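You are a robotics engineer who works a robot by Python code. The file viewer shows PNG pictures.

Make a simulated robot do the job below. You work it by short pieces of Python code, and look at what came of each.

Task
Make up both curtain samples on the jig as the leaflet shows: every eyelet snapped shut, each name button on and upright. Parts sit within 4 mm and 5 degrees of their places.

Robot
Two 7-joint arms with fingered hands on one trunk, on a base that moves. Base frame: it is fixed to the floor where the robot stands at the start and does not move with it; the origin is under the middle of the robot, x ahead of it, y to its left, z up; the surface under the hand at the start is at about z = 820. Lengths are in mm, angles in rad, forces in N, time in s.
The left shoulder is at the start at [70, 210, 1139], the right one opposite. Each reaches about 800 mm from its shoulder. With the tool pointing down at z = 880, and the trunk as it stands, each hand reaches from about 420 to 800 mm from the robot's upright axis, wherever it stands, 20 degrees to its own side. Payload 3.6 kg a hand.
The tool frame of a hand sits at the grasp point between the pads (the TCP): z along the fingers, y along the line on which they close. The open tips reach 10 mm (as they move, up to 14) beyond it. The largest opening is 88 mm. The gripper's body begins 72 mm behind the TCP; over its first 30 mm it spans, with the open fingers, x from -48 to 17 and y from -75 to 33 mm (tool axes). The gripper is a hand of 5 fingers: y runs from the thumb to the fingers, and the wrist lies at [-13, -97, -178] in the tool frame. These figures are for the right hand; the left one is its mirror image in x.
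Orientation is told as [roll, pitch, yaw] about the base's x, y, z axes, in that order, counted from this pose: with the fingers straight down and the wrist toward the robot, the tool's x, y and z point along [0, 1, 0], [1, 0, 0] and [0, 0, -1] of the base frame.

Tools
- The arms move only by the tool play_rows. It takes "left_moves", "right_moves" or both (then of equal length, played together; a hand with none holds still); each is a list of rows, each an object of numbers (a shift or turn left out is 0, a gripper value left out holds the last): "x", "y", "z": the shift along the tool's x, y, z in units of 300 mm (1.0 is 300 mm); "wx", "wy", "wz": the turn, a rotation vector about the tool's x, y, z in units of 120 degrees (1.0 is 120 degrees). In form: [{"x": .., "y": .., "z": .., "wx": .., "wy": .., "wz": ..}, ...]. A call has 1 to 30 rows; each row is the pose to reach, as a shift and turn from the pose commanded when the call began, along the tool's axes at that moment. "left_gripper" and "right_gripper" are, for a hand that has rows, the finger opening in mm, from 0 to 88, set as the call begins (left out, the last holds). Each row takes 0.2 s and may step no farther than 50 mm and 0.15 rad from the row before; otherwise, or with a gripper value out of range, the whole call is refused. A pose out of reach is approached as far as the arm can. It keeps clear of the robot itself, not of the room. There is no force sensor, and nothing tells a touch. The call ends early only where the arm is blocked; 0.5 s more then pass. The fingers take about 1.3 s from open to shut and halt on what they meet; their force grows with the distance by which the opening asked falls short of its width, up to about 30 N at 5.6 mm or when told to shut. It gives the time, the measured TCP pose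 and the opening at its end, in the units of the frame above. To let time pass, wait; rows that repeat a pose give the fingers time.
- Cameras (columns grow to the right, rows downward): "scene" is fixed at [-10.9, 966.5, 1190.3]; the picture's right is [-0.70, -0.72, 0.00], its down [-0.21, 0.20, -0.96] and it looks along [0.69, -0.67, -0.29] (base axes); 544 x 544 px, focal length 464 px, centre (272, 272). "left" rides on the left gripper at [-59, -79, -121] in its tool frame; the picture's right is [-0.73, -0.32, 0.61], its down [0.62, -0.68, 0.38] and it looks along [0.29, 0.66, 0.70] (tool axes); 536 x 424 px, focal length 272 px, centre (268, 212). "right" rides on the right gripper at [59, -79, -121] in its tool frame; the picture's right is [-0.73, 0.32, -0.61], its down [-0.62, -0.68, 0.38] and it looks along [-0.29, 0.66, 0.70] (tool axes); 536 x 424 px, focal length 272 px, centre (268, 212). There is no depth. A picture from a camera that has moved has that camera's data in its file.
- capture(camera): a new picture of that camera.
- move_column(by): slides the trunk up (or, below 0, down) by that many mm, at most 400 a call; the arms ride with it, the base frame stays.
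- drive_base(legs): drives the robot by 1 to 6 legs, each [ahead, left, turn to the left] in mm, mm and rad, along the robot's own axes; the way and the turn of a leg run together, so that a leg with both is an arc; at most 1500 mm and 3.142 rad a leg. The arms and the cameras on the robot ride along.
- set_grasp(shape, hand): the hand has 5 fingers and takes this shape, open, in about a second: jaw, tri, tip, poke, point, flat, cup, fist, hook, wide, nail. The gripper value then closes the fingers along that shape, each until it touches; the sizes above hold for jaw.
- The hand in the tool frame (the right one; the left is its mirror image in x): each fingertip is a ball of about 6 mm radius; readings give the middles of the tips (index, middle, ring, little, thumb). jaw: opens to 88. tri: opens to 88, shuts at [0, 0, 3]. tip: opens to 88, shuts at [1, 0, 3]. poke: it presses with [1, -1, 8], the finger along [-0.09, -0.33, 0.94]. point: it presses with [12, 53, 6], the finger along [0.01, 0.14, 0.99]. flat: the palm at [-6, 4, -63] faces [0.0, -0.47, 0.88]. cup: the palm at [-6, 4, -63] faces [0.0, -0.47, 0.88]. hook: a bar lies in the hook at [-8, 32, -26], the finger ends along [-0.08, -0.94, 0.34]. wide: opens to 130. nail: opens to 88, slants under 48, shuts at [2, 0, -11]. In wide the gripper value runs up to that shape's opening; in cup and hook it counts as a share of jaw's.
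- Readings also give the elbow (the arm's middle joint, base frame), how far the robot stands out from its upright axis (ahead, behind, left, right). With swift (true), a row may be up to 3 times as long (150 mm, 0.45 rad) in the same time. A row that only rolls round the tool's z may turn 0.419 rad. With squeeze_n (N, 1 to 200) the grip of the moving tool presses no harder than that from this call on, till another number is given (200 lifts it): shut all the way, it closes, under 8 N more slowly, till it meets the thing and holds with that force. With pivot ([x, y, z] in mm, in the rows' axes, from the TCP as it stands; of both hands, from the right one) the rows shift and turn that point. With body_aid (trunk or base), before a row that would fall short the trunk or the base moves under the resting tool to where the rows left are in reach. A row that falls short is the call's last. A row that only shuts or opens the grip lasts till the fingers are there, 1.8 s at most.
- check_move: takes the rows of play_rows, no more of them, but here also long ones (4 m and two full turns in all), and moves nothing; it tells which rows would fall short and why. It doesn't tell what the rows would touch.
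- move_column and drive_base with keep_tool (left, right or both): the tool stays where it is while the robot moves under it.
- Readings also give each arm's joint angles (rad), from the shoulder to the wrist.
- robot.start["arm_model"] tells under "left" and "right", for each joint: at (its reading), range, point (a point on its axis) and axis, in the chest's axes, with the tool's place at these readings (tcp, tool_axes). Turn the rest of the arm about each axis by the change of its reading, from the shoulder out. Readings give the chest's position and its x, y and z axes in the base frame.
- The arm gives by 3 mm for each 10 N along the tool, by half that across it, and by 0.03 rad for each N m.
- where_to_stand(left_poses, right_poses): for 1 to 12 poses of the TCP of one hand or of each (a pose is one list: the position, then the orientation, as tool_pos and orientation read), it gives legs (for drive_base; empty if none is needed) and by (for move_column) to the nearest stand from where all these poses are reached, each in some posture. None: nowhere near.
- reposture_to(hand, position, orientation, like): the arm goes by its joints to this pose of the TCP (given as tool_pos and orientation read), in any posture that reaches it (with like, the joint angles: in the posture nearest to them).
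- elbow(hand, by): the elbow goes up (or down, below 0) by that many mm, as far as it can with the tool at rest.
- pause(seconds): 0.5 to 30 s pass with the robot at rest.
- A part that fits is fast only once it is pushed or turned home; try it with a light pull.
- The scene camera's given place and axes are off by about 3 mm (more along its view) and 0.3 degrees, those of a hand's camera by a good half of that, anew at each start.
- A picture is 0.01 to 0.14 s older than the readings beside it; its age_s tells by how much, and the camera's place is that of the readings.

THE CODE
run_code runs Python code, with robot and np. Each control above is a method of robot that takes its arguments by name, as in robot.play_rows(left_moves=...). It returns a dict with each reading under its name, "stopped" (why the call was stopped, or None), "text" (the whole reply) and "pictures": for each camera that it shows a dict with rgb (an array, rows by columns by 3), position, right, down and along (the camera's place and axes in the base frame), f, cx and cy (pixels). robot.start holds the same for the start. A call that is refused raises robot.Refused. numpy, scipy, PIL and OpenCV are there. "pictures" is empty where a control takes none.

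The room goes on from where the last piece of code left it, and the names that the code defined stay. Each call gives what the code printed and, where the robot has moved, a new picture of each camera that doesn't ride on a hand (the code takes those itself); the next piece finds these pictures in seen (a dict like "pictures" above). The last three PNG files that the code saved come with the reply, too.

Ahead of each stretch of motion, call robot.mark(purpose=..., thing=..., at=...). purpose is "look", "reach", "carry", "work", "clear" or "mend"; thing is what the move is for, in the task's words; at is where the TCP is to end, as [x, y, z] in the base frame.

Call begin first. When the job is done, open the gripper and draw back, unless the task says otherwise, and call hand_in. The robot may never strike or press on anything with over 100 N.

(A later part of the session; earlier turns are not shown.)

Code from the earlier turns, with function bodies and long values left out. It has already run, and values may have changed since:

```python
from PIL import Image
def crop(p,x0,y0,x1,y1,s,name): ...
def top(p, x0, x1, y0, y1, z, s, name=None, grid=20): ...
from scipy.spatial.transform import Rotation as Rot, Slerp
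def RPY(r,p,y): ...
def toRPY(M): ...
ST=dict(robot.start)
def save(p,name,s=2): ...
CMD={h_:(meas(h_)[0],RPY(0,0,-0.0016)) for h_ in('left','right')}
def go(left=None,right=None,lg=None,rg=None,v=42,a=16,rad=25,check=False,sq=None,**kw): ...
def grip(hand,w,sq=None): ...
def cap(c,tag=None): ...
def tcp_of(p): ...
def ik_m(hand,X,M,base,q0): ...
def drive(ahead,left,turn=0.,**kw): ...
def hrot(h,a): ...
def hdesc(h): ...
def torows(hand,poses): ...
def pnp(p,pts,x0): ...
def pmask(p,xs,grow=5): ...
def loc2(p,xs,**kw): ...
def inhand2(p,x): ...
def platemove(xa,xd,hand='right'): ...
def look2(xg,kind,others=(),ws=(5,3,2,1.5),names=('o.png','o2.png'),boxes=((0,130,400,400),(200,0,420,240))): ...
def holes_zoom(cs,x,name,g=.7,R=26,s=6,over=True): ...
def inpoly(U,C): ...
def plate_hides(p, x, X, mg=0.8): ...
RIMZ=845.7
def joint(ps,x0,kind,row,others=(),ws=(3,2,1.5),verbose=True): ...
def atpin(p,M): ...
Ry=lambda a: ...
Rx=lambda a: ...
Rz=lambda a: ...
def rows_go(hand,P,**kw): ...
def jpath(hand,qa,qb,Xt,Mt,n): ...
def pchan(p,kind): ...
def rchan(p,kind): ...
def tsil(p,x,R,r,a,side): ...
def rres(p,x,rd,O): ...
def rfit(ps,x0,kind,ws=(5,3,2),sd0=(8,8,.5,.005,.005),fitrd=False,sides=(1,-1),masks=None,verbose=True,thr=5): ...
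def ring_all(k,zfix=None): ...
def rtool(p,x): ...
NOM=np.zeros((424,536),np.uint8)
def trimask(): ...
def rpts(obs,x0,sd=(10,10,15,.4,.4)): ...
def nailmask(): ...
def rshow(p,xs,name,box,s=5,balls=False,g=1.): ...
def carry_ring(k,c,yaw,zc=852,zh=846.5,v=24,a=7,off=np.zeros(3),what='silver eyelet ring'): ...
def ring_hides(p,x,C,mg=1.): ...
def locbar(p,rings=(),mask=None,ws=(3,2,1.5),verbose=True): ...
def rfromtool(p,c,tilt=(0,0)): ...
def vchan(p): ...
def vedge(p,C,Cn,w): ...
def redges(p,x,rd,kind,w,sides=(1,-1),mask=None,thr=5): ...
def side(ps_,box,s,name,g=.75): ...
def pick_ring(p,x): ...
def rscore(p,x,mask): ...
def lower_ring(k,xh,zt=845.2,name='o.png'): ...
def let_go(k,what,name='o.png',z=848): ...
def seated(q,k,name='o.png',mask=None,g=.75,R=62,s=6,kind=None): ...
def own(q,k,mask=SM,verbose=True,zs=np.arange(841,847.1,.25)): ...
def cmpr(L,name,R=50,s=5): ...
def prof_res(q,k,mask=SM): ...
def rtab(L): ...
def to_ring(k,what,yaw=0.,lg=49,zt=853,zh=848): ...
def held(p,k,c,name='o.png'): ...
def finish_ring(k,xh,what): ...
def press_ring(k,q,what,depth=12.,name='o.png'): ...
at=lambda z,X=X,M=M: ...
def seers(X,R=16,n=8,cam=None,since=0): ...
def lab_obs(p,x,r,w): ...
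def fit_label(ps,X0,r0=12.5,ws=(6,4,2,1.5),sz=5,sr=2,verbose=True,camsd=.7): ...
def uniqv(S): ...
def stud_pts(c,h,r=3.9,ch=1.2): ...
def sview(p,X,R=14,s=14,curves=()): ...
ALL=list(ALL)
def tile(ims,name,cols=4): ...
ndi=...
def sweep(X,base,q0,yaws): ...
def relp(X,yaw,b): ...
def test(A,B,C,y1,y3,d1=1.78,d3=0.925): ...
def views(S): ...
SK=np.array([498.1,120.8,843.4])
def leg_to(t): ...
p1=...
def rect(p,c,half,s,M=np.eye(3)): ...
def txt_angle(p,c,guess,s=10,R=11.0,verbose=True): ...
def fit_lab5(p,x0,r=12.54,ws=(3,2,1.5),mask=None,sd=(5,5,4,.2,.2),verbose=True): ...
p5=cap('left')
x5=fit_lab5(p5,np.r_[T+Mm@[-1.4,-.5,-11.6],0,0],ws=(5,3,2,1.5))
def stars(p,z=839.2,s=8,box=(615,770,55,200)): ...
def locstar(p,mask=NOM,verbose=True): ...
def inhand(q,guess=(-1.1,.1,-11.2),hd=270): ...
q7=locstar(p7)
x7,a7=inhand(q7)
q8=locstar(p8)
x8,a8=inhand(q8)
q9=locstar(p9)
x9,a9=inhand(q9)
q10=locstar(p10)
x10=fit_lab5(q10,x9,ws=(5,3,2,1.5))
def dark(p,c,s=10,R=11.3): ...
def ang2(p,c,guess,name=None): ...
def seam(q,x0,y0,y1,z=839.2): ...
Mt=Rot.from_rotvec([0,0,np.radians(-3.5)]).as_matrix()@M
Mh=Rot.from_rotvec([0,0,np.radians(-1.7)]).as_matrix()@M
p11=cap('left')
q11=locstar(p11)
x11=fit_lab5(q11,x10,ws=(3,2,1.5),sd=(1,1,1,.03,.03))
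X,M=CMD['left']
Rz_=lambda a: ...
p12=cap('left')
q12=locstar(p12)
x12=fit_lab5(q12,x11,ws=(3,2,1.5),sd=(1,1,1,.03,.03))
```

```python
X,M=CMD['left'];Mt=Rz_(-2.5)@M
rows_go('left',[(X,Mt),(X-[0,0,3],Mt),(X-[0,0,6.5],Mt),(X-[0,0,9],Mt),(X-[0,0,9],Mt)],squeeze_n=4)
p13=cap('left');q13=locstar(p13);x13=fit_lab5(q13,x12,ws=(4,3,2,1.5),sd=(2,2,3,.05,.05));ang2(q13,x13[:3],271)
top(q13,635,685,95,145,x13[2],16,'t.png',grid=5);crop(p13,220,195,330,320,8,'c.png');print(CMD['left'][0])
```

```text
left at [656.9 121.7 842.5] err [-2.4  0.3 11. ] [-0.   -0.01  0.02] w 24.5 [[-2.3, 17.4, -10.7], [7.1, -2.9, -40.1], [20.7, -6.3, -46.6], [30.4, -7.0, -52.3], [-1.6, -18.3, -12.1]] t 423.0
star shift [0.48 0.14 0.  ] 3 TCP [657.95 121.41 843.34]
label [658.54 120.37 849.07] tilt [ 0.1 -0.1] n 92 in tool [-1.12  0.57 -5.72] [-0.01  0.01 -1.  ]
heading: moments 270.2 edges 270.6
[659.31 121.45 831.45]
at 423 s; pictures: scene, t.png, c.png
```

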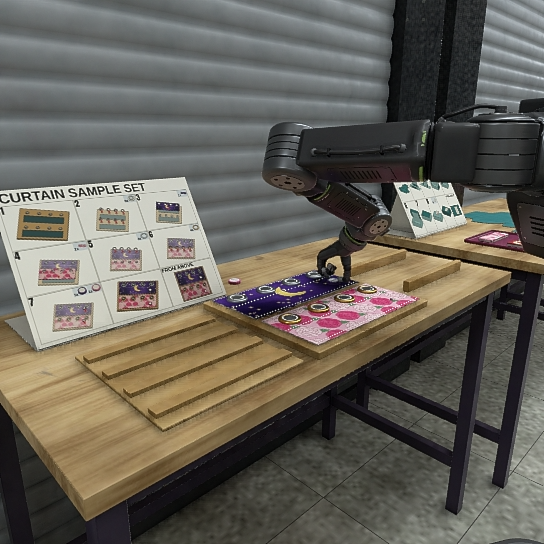

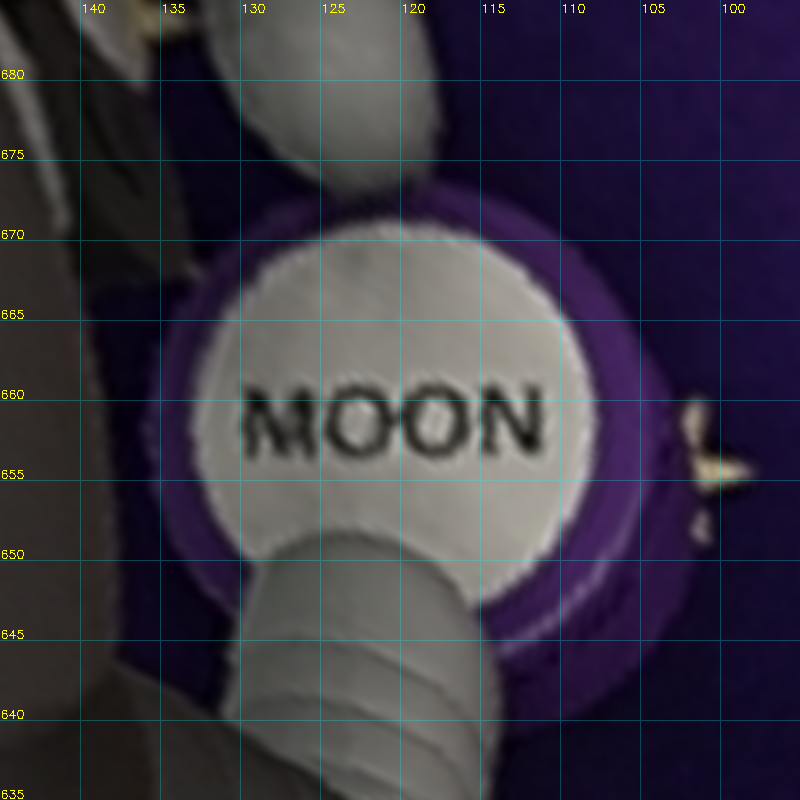

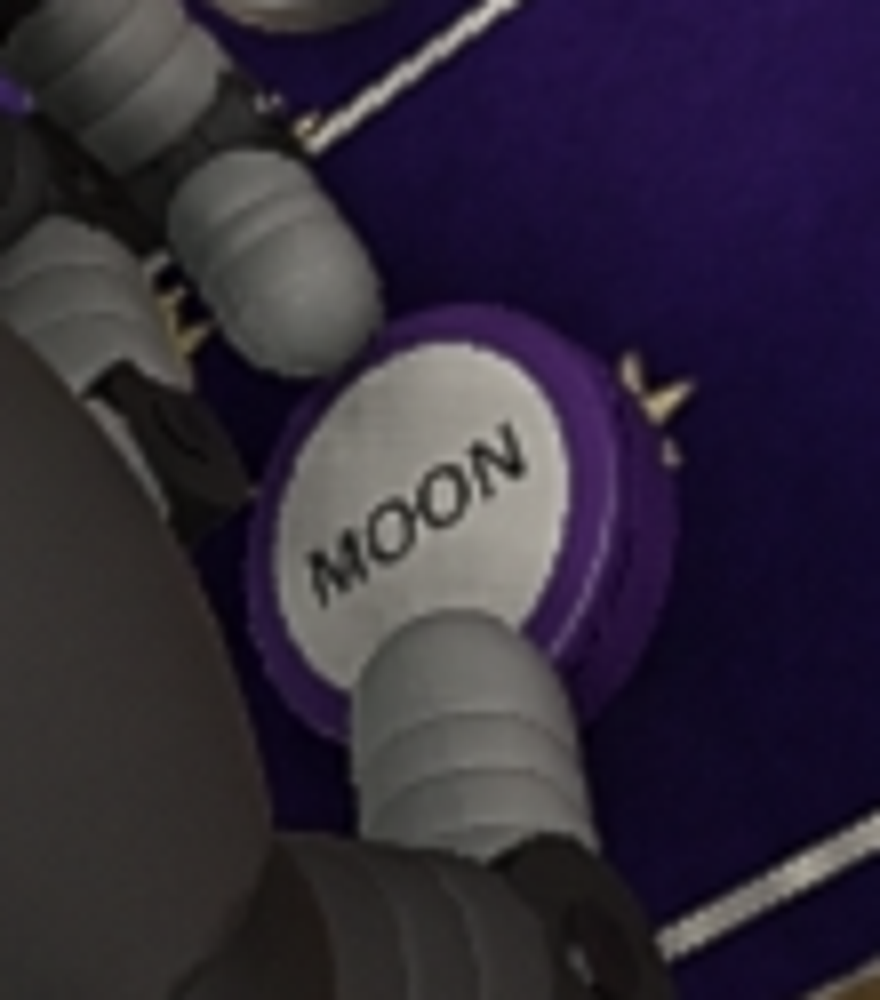

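```python
X,M=CMD['left'];Xl=np.r_[X[:2],840.2]
rows_go('left',[(np.r_[X[:2],836],M),(Xl,M),(Xl,Rz_(-2)@M),(Xl,Rz_(-4)@M)])
p14=cap('left');q14=locstar(p14);x14=fit_lab5(q14,x13,ws=(4,3,2,1.5),sd=(2,2,3,.05,.05));ang2(q14,x14[:3],270)
top(q14,635,685,95,145,x14[2],16,'t.png',grid=5);print(CMD['left'][0],np.degrees([toRPY(q['TM'][1])[2] for q in (q11,q12,q13,q14)]))
```

```text
left at [658.  121.9 843.2] err [-1.3  0.5  3. ] [-0.   -0.01  0.01] w 20.8 [[-1.7, 16.7, -10.0], [7.1, -2.9, -40.1], [20.7, -6.3, -46.6], [30.4, -7.0, -52.3], [-1.4, -18.8, -10.8]] t 424.3
star shift [0.57 0.24 0.  ] 3 TCP [658.88 121.82 845.58]
label [658.46 120.38 849.27] tilt [-0.2 -0. ] n 93 in tool [-1.44 -0.42 -3.69] [ 0.    0.01 -1.  ]
heading: moments 268.2 edges 268.8
[659.31 121.45 840.2 ] [11.76  7.62  5.27  1.12]
at 424 s; pictures: scene, t.png
```

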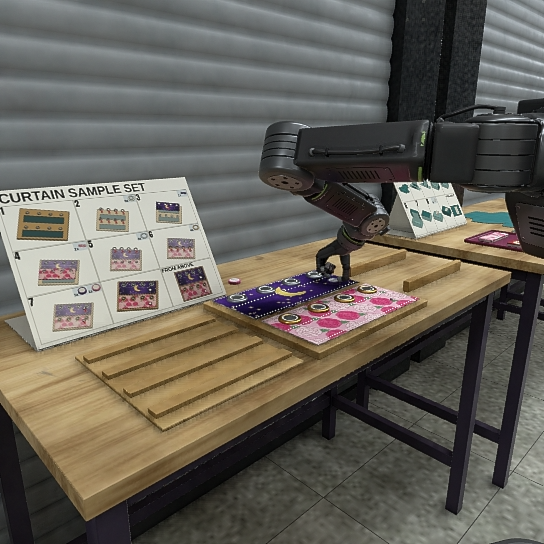

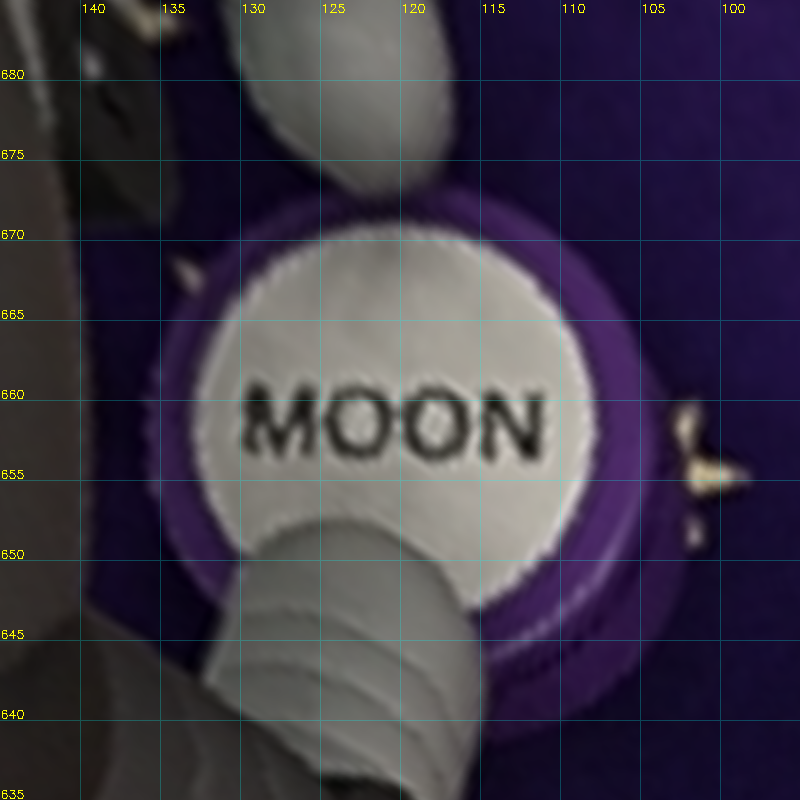

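```python
X,M=CMD['left'];X=X+M@np.array([-.5,-.5,0])
robot.mark(purpose='work',thing='purple name button',at=[659.4,121,840])
rows_go('left',[(np.r_[X[:2],844],M),(np.r_[X[:2],847],M)],squeeze_n=200)
rows_go('left',[(np.r_[X[:2],847],M),(np.r_[X[:2],846],M),(np.r_[X[:2],841],M),(np.r_[X[:2],836.5],M)],left_gripper=40)
p15=cap('left');q15=locstar(p15);x15=fit_lab5(q15,x14,ws=(4,3,2,1.5),sd=(2,2,3,.05,.05));ang2(q15,x15[:3],270)
crop(p15,220,195,330,320,8,'c.png')
```

```text
left at [657.  121.9 846.6] err [-1.8  1.  -0.4] [-0.   -0.    0.01] w 24.2 [[-1.9, 17.9, -9.8], [7.1, -2.9, -40.1], [20.7, -6.3, -46.6], [30.4, -7.0, -52.3], [-2.3, -18.2, -12.4]] t 425.5
left at [656.9 121.6 835. ] err [-1.9  0.7 -1.5] [-0.   -0.    0.01] w 40.1 [[-0.8, 26.3, -11.0], [7.1, -2.9, -40.1], [20.7, -6.3, -46.6], [30.4, -7.0, -52.3], [-1.5, -25.8, -12.1]] t 427.8
star shift [0.46 0.24 0.  ] 3 TCP [657.68 120.78 837.03]
label [658.6  120.51 849.02] tilt [ 0.4 -0.3] n 96 in tool [ -0.27   0.95 -11.98] [-0.01 -0.   -1.  ]
heading: moments 268.0 edges 268.6
at 428 s; pictures: scene, c.png
```

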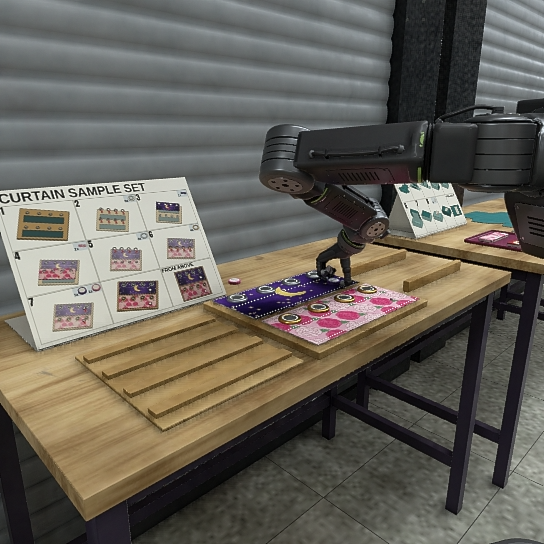

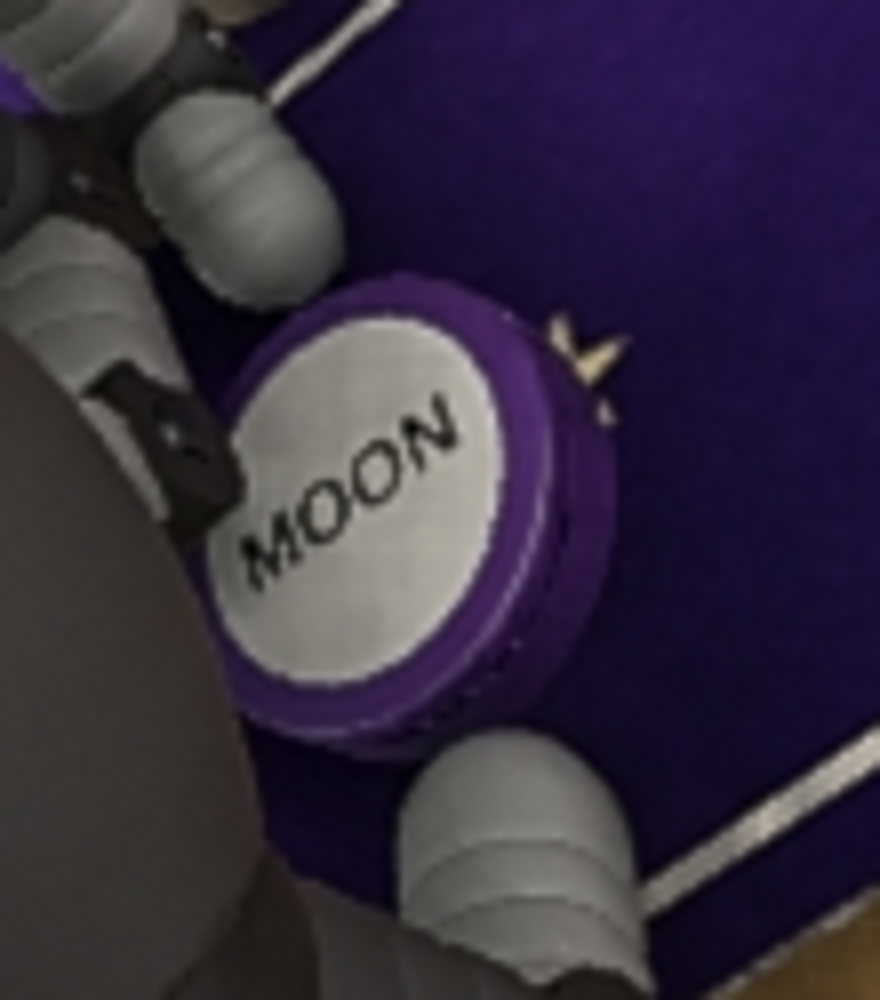

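```python
X,M=CMD['left']
grip('left',23,4)
p16=cap('left');q16=locstar(p16);x16=fit_lab5(q16,x15,ws=(4,3,2,1.5),sd=(2,2,3,.05,.05));ang2(q16,x16[:3],270)
rows_go('left',[(X+[0,0,2.5],M),(X+[0,0,4.5],M)])
p17=cap('left');q17=locbar(p17,mask=NOM);x17=fit_lab5(q17,x16+[0,0,3,0,0],ws=(5,3,2,1.5),sd=(2,2,3,.05,.05));ang2(q17,x17[:3],270)
q16b=locbar(p16,mask=NOM)
print(stars(q16b));print(stars(q17))
def cr(p):return np.array(Image.fromarray(p['rgb'][120:360,220:460]).resize((720,720),Image.BICUBIC))
tile([cr(p16),cr(p17)],'c.png',2)
```

```text
left w 29.9 [[-1.2, 20.2, -9.5], [7.1, -2.9, -40.1], [20.7, -6.3, -46.6], [30.4, -7.0, -52.3], [-0.9, -22.0, -10.8]] [657.6, 121.6, 835.8] t 428.7
star shift [0.4  0.29 0.  ] 3 TCP [658.47 121.18 837.2 ]
label [658.69 120.66 848.78] tilt [ 0.4 -0.3] n 95 in tool [ -0.53   0.26 -11.57] [-0.01 -0.   -1.  ]
heading: moments 267.8 edges 268.4
left at [656.7 122.4 840. ] err [-2.1  1.5 -1. ] [-0.   -0.    0.01] w 27.4 [[-1.3, 18.7, -8.8], [6.9, -3.8, -45.0], [20.7, -5.1, -50.4], [30.8, -6.1, -56.0], [-0.9, -21.2, -10.8]] t 430.2
loc [ 0.08 -0.74 -0.69 -0.    0.   -0.  ] TCP [656.7 120.8 839.2] [('F4', 12, 5, -0.1), ('F4', 15, 5, -0.2), ('B4', 12, 60, -0.0), ('B4', 15, 44, -0.1)]
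label [656.69 120.44 850.88] tilt [0.  0.8] n 94 in tool [ -0.31  -0.03 -11.63] [-0.    0.02 -1.  ]
heading: moments 268.2 edges 268.6
loc [ 0.97 -0.69  0.1  -0.   -0.   -0.  ] TCP [658.1 120.9 837.2] [('F4', 12, 11, -0.3), ('F4', 15, 12, 0.2), ('B3', 15, 4, 0.5), ('B4', 12, 59, -0.2), ('B4', 15, 38, -0.2)]
[[714.04  77.79  32.42]
 [679.93  71.79  34.58]
 [649.06  78.98  34.22]
 [637.74  84.52  35.61]]
[[713.48  77.85  32.31]
 [679.53  72.08  35.73]
 [648.5   79.57  34.81]
 [637.13  85.41  36.73]]
at 430 s; pictures: scene, c.png
```

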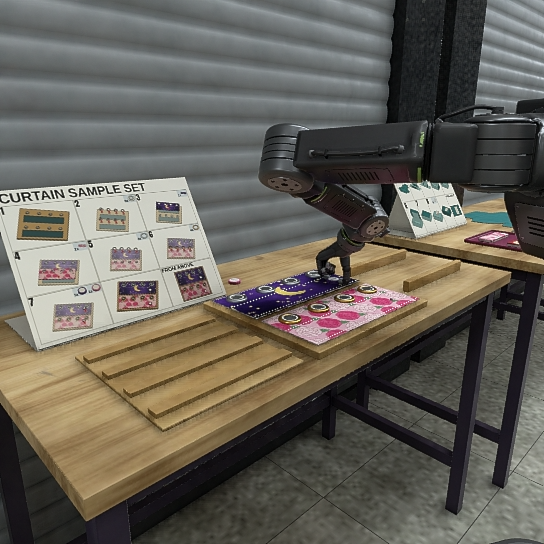

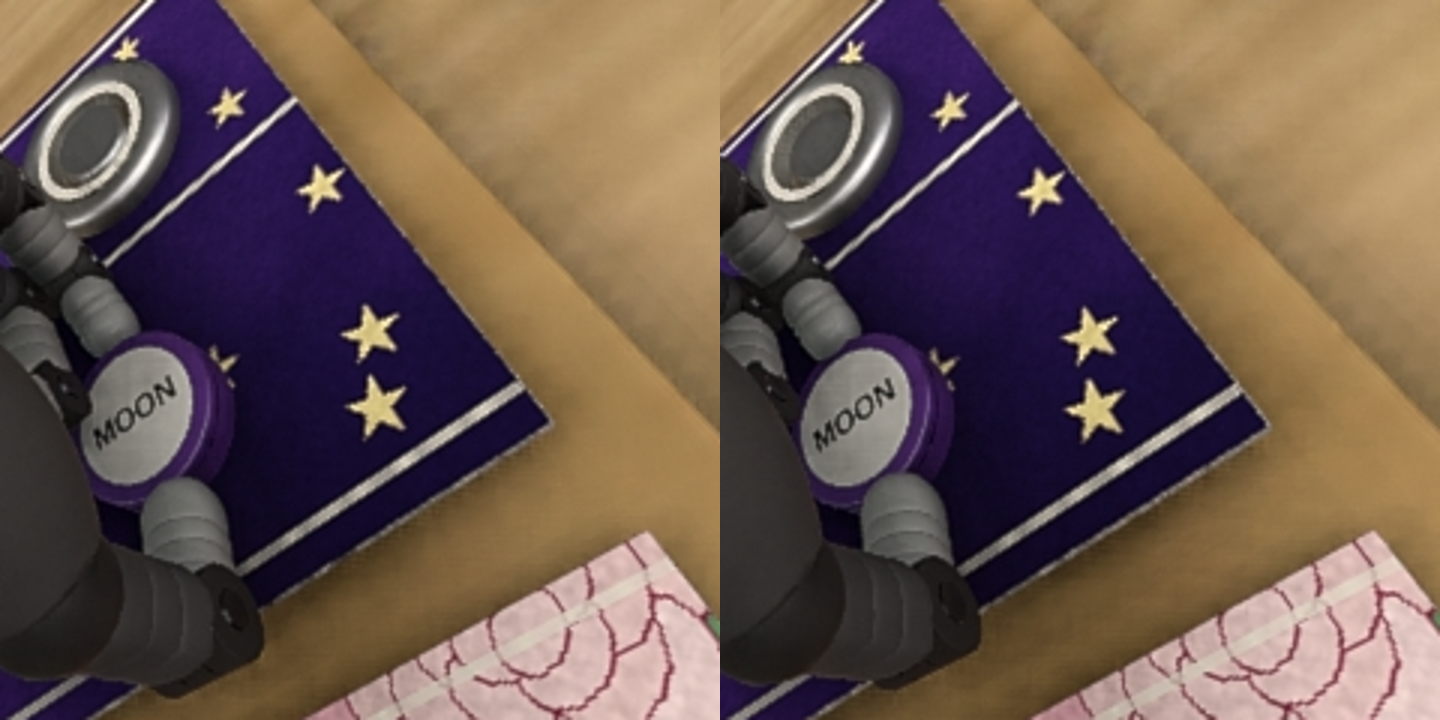

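```python
X,M=CMD['left'];X=np.r_[X[:2]+[0.8,0],836.5]
rows_go('left',[(X+[0,0,1.5],M),(X-[0,0,1.8],M)])
robot.mark(purpose='clear',thing='purple name button',at=[662,122,858])
rows_go('left',[(X-[0,0,1.8],M),(X-[0,0,.5],M),(X+[0,0,6],M),(X+[0,0,14],M),(X+[2,1,21],M)],left_gripper=43,squeeze_n=200)
p18=cap('left');q18=locstar(p18);x18=fit_lab5(q18,x15,ws=(4,3,2,1.5),sd=(2,2,3,.05,.05));ang2(q18,x18[:3],270)
print(seam(q18,701.8,70,120),seam(q18,628.3,70,112))
def cr(p):return np.array(Image.fromarray(p['rgb'][110:350,220:460]).resize((720,720),Image.BICUBIC))
tile([cr(p15),cr(p18)],'c.png',2)
tile([top(q,700,760,78,138,RIMZ,8,grid=0) for q in (q15,q17,q18)],'t.png',3)
```

```text
left at [656.1 122.  834.4] err [-3.5  1.1 -0.3] [-0.   -0.01  0.01] w 27.5 [[-1.2, 19.2, -10.6], [6.9, -3.8, -45.0], [20.7, -5.1, -50.4], [30.8, -6.1, -56.0], [-0.9, -21.2, -10.8]] t 430.9
left at [657.8 123.5 856.1] err [-3.8  1.6 -1.4] [-0.   -0.    0.01] w 43.5 [[0.1, 28.0, -10.7], [7.2, -2.7, -40.0], [21.2, -5.9, -45.9], [31.6, -7.1, -52.4], [-0.4, -28.5, -10.5]] t 433.3
star shift [-0.04  0.14  0.  ] 3 TCP [659.94 122.5  856.94]
label [658.92 120.64 848.56] tilt [ 0.5 -0.2] n 113 in tool [-1.84 -1.05  8.38] [-0.01 -0.   -1.  ]
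heading: moments 268.0 edges 268.4
270.3410483503279 270.33440079303676
at 433 s; pictures: scene, c.png, t.png
```

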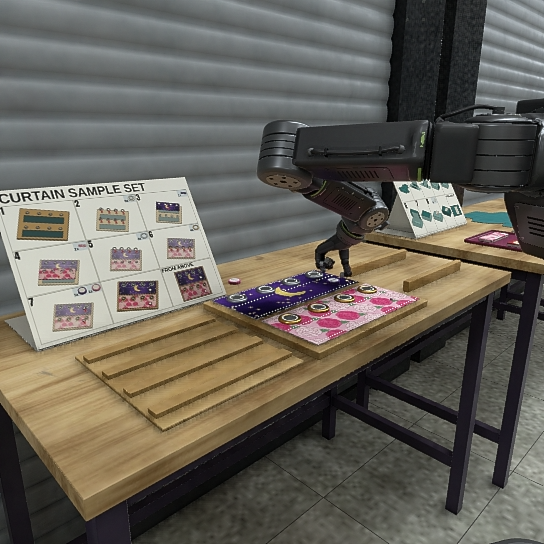

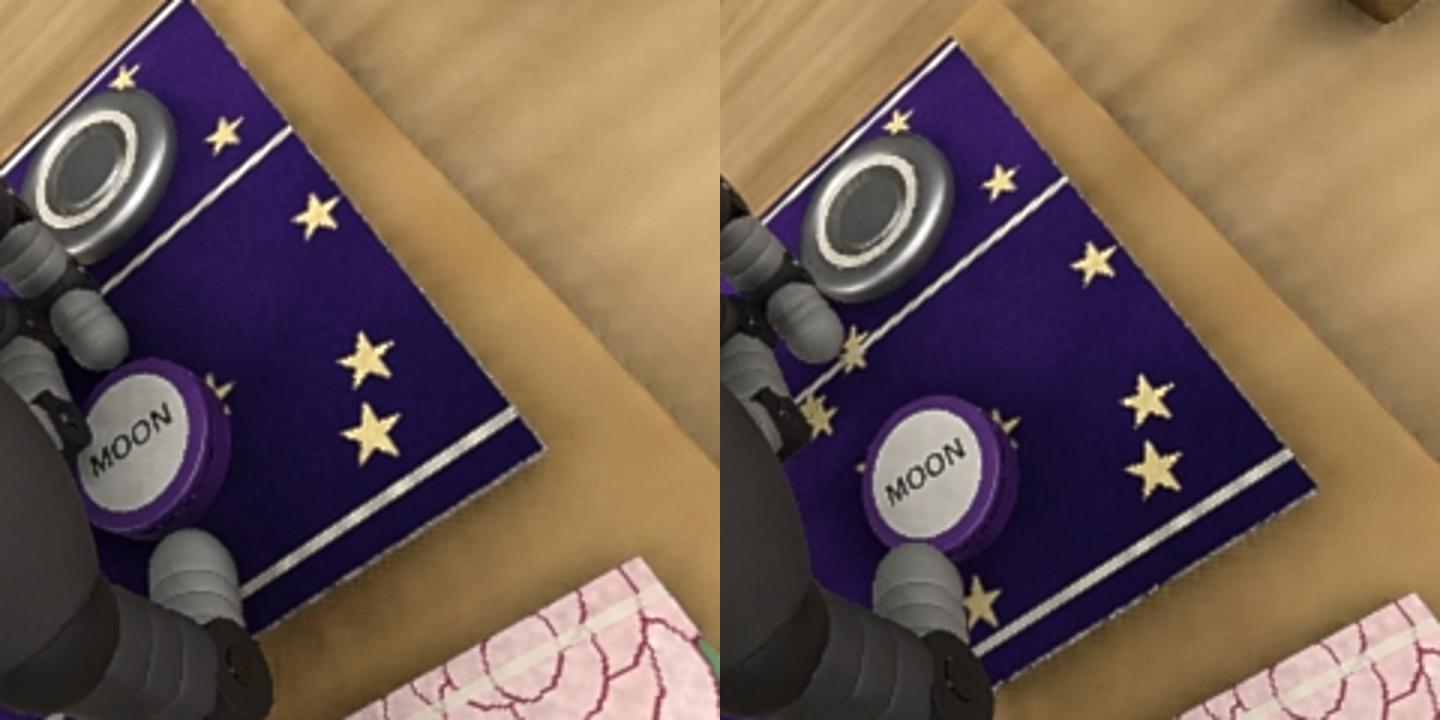

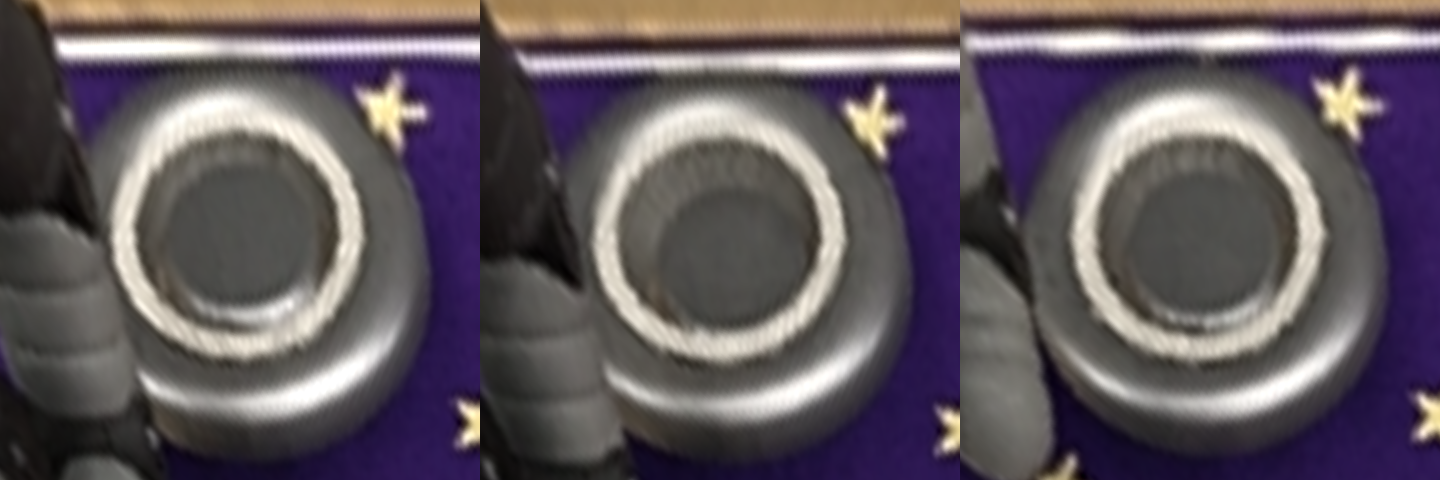

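```python
Bk=np.array([869.5,255.8,829.])
for i in (52,154,147,51):
    p=ALL[i];c_,_=fit_label([p],Bk,12.54,sz=.01,camsd=.01,verbose=False);print(c_,end=' ');ang2(p,c_,217)
M1=RPY(0,0,-0.47)
W=[(np.array([700,148,872.]),RPY(0,0,-0.08)),(np.array([850,243,866.]),RPY(0,0,-0.44)),(np.array([871,254,843.]),M1)]
r=go(left=W,check=True)
if 'every row is in reach' in r['text']:
    robot.mark(purpose='reach',thing='pink name button',at=[869.5,255.8,817])
    r=go(left=W);print(r['left_joint angles'],r['left_elbow'])
    k1=cap('left');save(k1,'l.png',2)
    xk1=fit_lab5(k1,np.r_[Bk,0,0],ws=(8,5,3,2,1.5),sd=(5,5,1,.02,.02));ang2(k1,xk1[:3],217);print(tcp_of(k1)[0])
```

```text
[868.37 256.22 829.  ] heading: moments 217.4 edges 216.6
[868.07 256.2  829.  ] heading: moments 216.6 edges 216.4
[871.32 255.05 829.  ] heading: moments 216.0 edges 216.4
[869.97 255.33 829.  ] heading: moments 215.2 edges 215.4
every row is in reach
left fingertips at the last pose, as now bent (base frame): [[892.0, 246.0, 853.0], [867.0, 266.0, 882.0], [871.0, 280.0, 888.0], [874.0, 289.0, 894.0], [841.0, 269.0, 853.0]]
left n 9 at [867.2 258.5 841.8] err [-3.8  4.5 -1.2] [-0.   -0.    0.01] w 42.9 t 435.7
[1.517, 1.0, -2.025, 1.047, 1.763, -0.475, 0.072] [536.2, 415.9, 1140.6]
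label [870.43 255.2  827.85] tilt [-0.1  0.1] n 120 in tool [-1.61  4.03 14.02] [ 0.    0.01 -1.  ]
heading: moments 216.6 edges 217.2
[867.48 258.43 841.86]
at 436 s; pictures: scene, l.png
```

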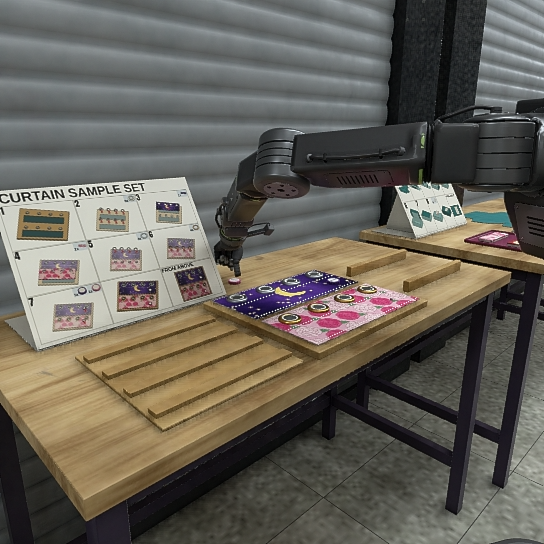

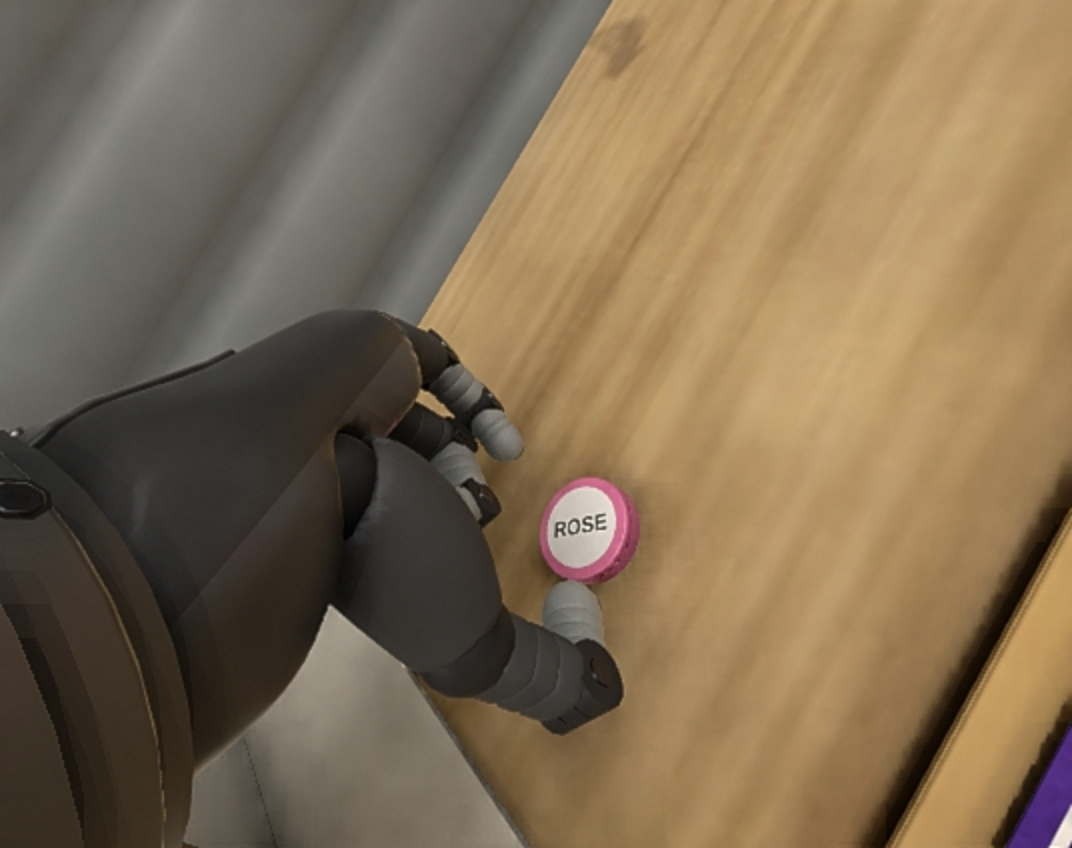

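```python
X,M=CMD['left'];T,Mm=tcp_of(k1);d=Mm@(Mm.T@(xk1[:3]-T)-np.array([-0.9,0.4,-11.0]));print(d)
Xg=X+d;print(Xg)
rows_go('left',[(np.r_[X[:2]+.7*d[:2],X[2]-6],M),(np.r_[Xg[:2],X[2]-14],M),(np.r_[Xg[:2],Xg[2]+4],M),(Xg,M)])
k2=cap('left');xk2=fit_lab5(k2,xk1,ws=(5,3,2,1.5),sd=(5,5,3,.02,.02));T,Mm=tcp_of(k2);d=Mm.T@(xk2[:3]-T)
if abs(d[0]+1.1)<1.6 and abs(d[2]+11)<1.6 and abs(d[1])<3:
    grip('left',22,6)
    k3=cap('left');xk3=fit_lab5(k3,xk2,ws=(5,3,2,1.5));ang2(k3,xk3[:3],217);crop(k3,230,205,320,310,9,'c.png')
```

```text
[  3.05  -2.24 -25.01]
[874.05 251.76 817.99]
left at [870.4 255.7 816.7] err [-3.7  3.9 -1.3] [-0.   -0.    0.01] w 42.9 [[0.1, 28.0, -10.7], [7.2, -2.7, -40.0], [21.2, -5.9, -45.9], [31.6, -7.1, -52.4], [-0.4, -28.5, -10.5]] t 437.1
label [871.51 255.78 826.24] tilt [ 0.3 -0.4] n 114 in tool [ -0.15   0.42 -10.24] [-0.01  0.   -1.  ]
left w 25.3 [[-2.2, 18.2, -10.1], [6.5, -3.1, -47.1], [21.6, -6.0, -51.8], [29.8, -6.8, -57.4], [-1.9, -21.0, -11.2]] [870.4, 255.6, 816.4] t 439.0
label [870.33 255.85 826.24] tilt [ 0.  -0.2] n 114 in tool [ -0.61  -0.6  -10.61] [-0.  0. -1.]
heading: moments 213.2 edges 214.2
at 439 s; pictures: scene, c.png
```

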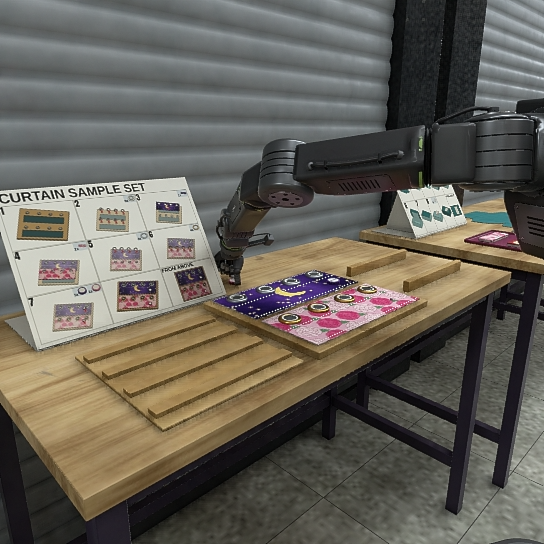

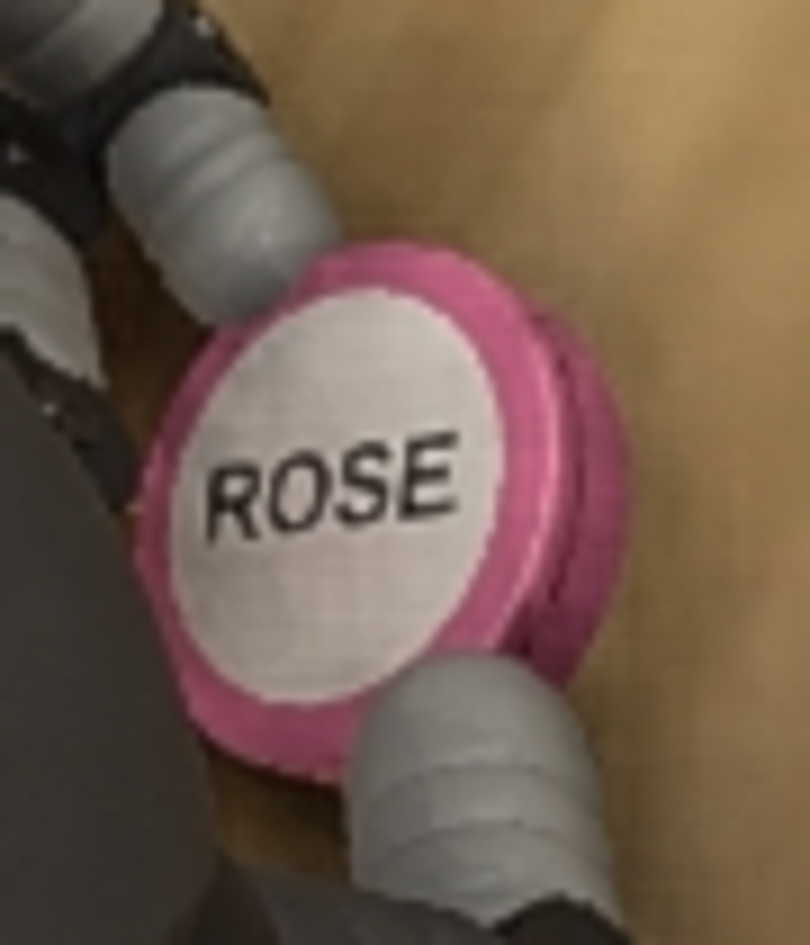

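```python
X,M=CMD['left']
robot.mark(purpose='carry',thing='pink name button',at=[498.1,120.8,837])
rows_go('left',[(np.r_[X[:2],z],M) for z in (824,832,840,848,856,864,871)])
k4=cap('left');T,Mm=tcp_of(k4);xk4=fit_lab5(k4,np.r_[T+Mm@[-.6,-.6,-10.6],0,0],ws=(5,3,2,1.5));hk=ang2(k4,xk4[:3],214);crop(k4,230,205,320,310,9,'c.png')
inh=Mm.T@(xk4[:3]-T);yawk=toRPY(Mm)[2]+np.radians(270.2-hk);print('place yaw',yawk)
cur=np.array(ST['robot x, y, heading']);print(cur,ST['chest position'],ST['left_joint angles'])
qs=np.array([1.56,0.887,-2.005,1.998,0.749,-1.3,2.058])
for C in ([-70,60,-0.495],[-100,20,-0.495],[-120,100,-0.495],[-20,40,-0.25],[40,20,0],[0,0,0],[20,60,0]):
    C=np.array(C,float);b=np.r_[C[:2],1160,C[2]];o=[]
    for y in (0.3,0.5,0.7):
        m,q=ik_m('left',[498,121,836],RPY(0,0,y),b,qs);o.append(m)
    P=[relp([600,170,875],0.0,C),relp([498,121,865],0.5,C),relp([498,121,828],0.5,C),relp([498,121,828],0.7,C),relp([498,121,828],0.9,C),relp([498,121,828],1.1,C)]
    print(C,np.array(o),robot.check_move(left_moves=torows('left',P))['text'].split('\n')[0][:150])
```

```text
left at [869.8 256.  869.9] err [-4.3  4.2 -1.1] [-0.   -0.    0.01] w 25.3 [[-2.2, 18.2, -10.1], [6.8, -1.6, -48.6], [21.0, -3.8, -54.5], [31.3, -5.8, -59.5], [-1.1, -20.9, -11.4]] t 441.0
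label [870.04 255.71 880.89] tilt [0.1 0.7] n 111 in tool [ -0.38  -0.34 -10.66] [ 0.01  0.02 -1.  ]
heading: moments 212.0 edges 213.2
place yaw 0.5458742960142754
[ 92.   137.4   -0.49] [96.3, 136.6, 1161.5] [1.56, 1.023, -1.986, 1.077, 1.712, -0.546, 0.098]
[-70.    60.    -0.49] [0.12 0.1  0.07] every row is in reach
[-100.     20.     -0.49] [0.16 0.14 0.1 ] every row is in reach
[-120.    100.     -0.49] [0.14 0.15 0.13] every row is in reach
[-20.    40.    -0.25] [0.13 0.13 0.11] every row is in reach
[40. 20.  0.] [0.13 0.14 0.14] every row is in reach
[0. 0. 0.] [0.13 0.17 0.14] every row is in reach
[20. 60.  0.] [0.14 0.14 0.16] every row is in reach
at 441 s; pictures: scene, c.png
```

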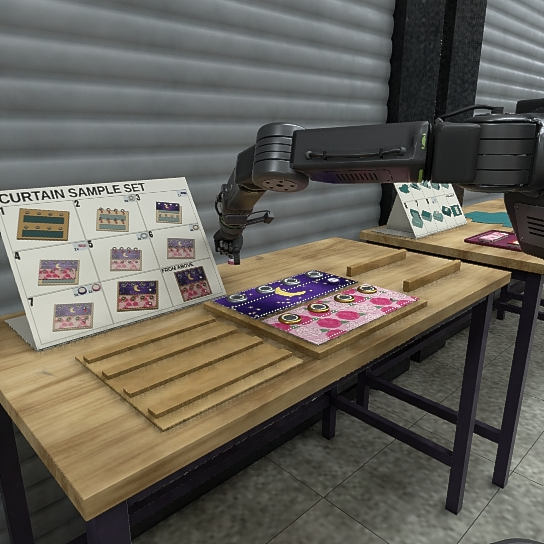

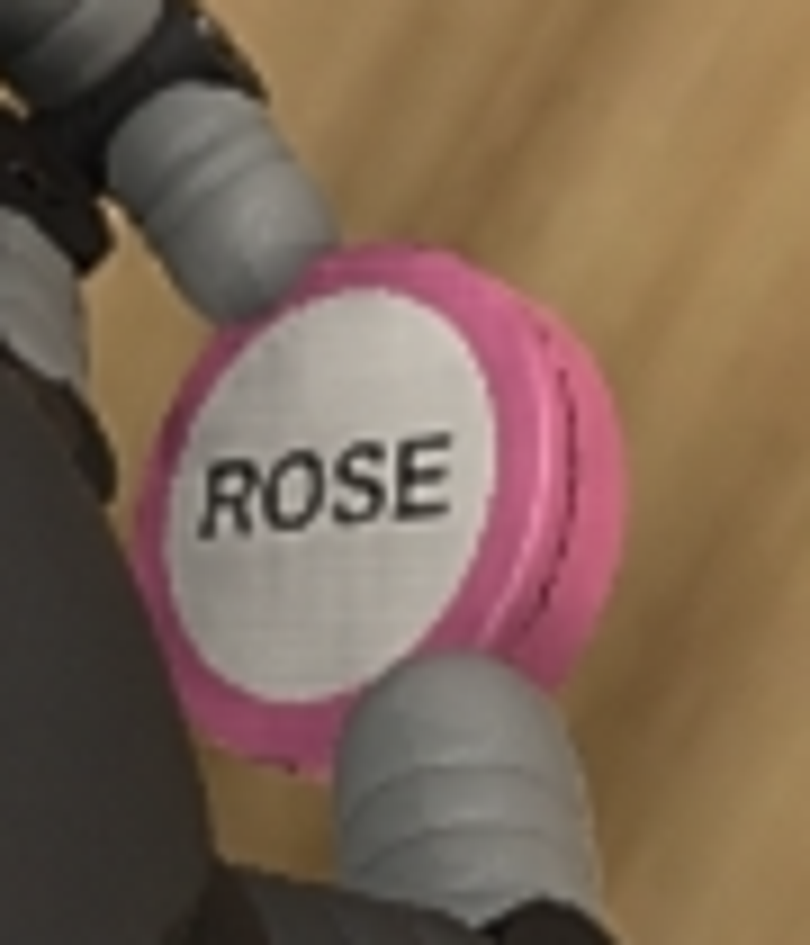

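```python
L=leg_to([-88,77,cur[2]]);print(L)
r=drive(*L);print(r['stopped'],r['robot x, y, heading'],r['left_grip_width'])
k5=cap('left');T,Mm=tcp_of(k5);xk5=fit_lab5(k5,np.r_[T+Mm@inh,0,0],ws=(5,3,2,1.5));hk=ang2(k5,xk5[:3],213);save(k5,'l0.png',2)
inh2=Mm.T@(xk5[:3]-T)
if r['stopped'] is None and np.linalg.norm(inh2-inh)<2:
    yaw2=toRPY(CMD['left'][1])[2]+np.radians(270.2-hk-0.5)
    M2=RPY(0,0,yaw2);X2=np.r_[(SK-M2@inh2)[:2]+[1.5,-1],853]
    X0=CMD['left'][0]
    W=[(np.r_[X2[:2]+0.2*(X0-X2)[:2],868],RPY(0,0,yaw2-0.18)),(X2,M2)]
    r=go(left=W,check=True)
    if 'every row is in reach' in r['text']:
        r=go(left=W,a=10);print(r['left_joint angles'])
        k6=cap('left');save(k6,'l.png',2)
```

```text
[-129.70245603375133, -138.6558073028779, 0.0]
left cmd [689.92 193.3  871.  ] meas [687.99 195.4  870.95]
right cmd [ 202.24 -442.9   950.  ] meas [ 202.12 -442.92  950.75]
chest [-86.4, 76.0, 1162.0] dyaw -0.0018927839946670994 t 443.0
None [-86.4, 81.1, -0.496] 25.3
label [687.56 195.01 881.75] tilt [0.  0.8] n 112 in tool [ -0.42  -0.41 -10.75] [ 0.01  0.02 -1.  ]
heading: moments 211.8 edges 213.0
every row is in reach
left fingertips at the last pose, as now bent (base frame): [[516.0, 128.0, 861.0], [494.0, 125.0, 900.0], [485.0, 136.0, 906.0], [479.0, 144.0, 910.0], [482.0, 108.0, 862.0]]
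left n 12 at [498.6 118.9 851.7] err [-1.1 -1.5 -1.3] [-0.   -0.01  0.01] w 25.1 t 445.8
[1.698, 0.927, -2.176, 1.937, 0.878, -1.431, 2.243]
at 446 s; pictures: scene, l0.png, l.png
```

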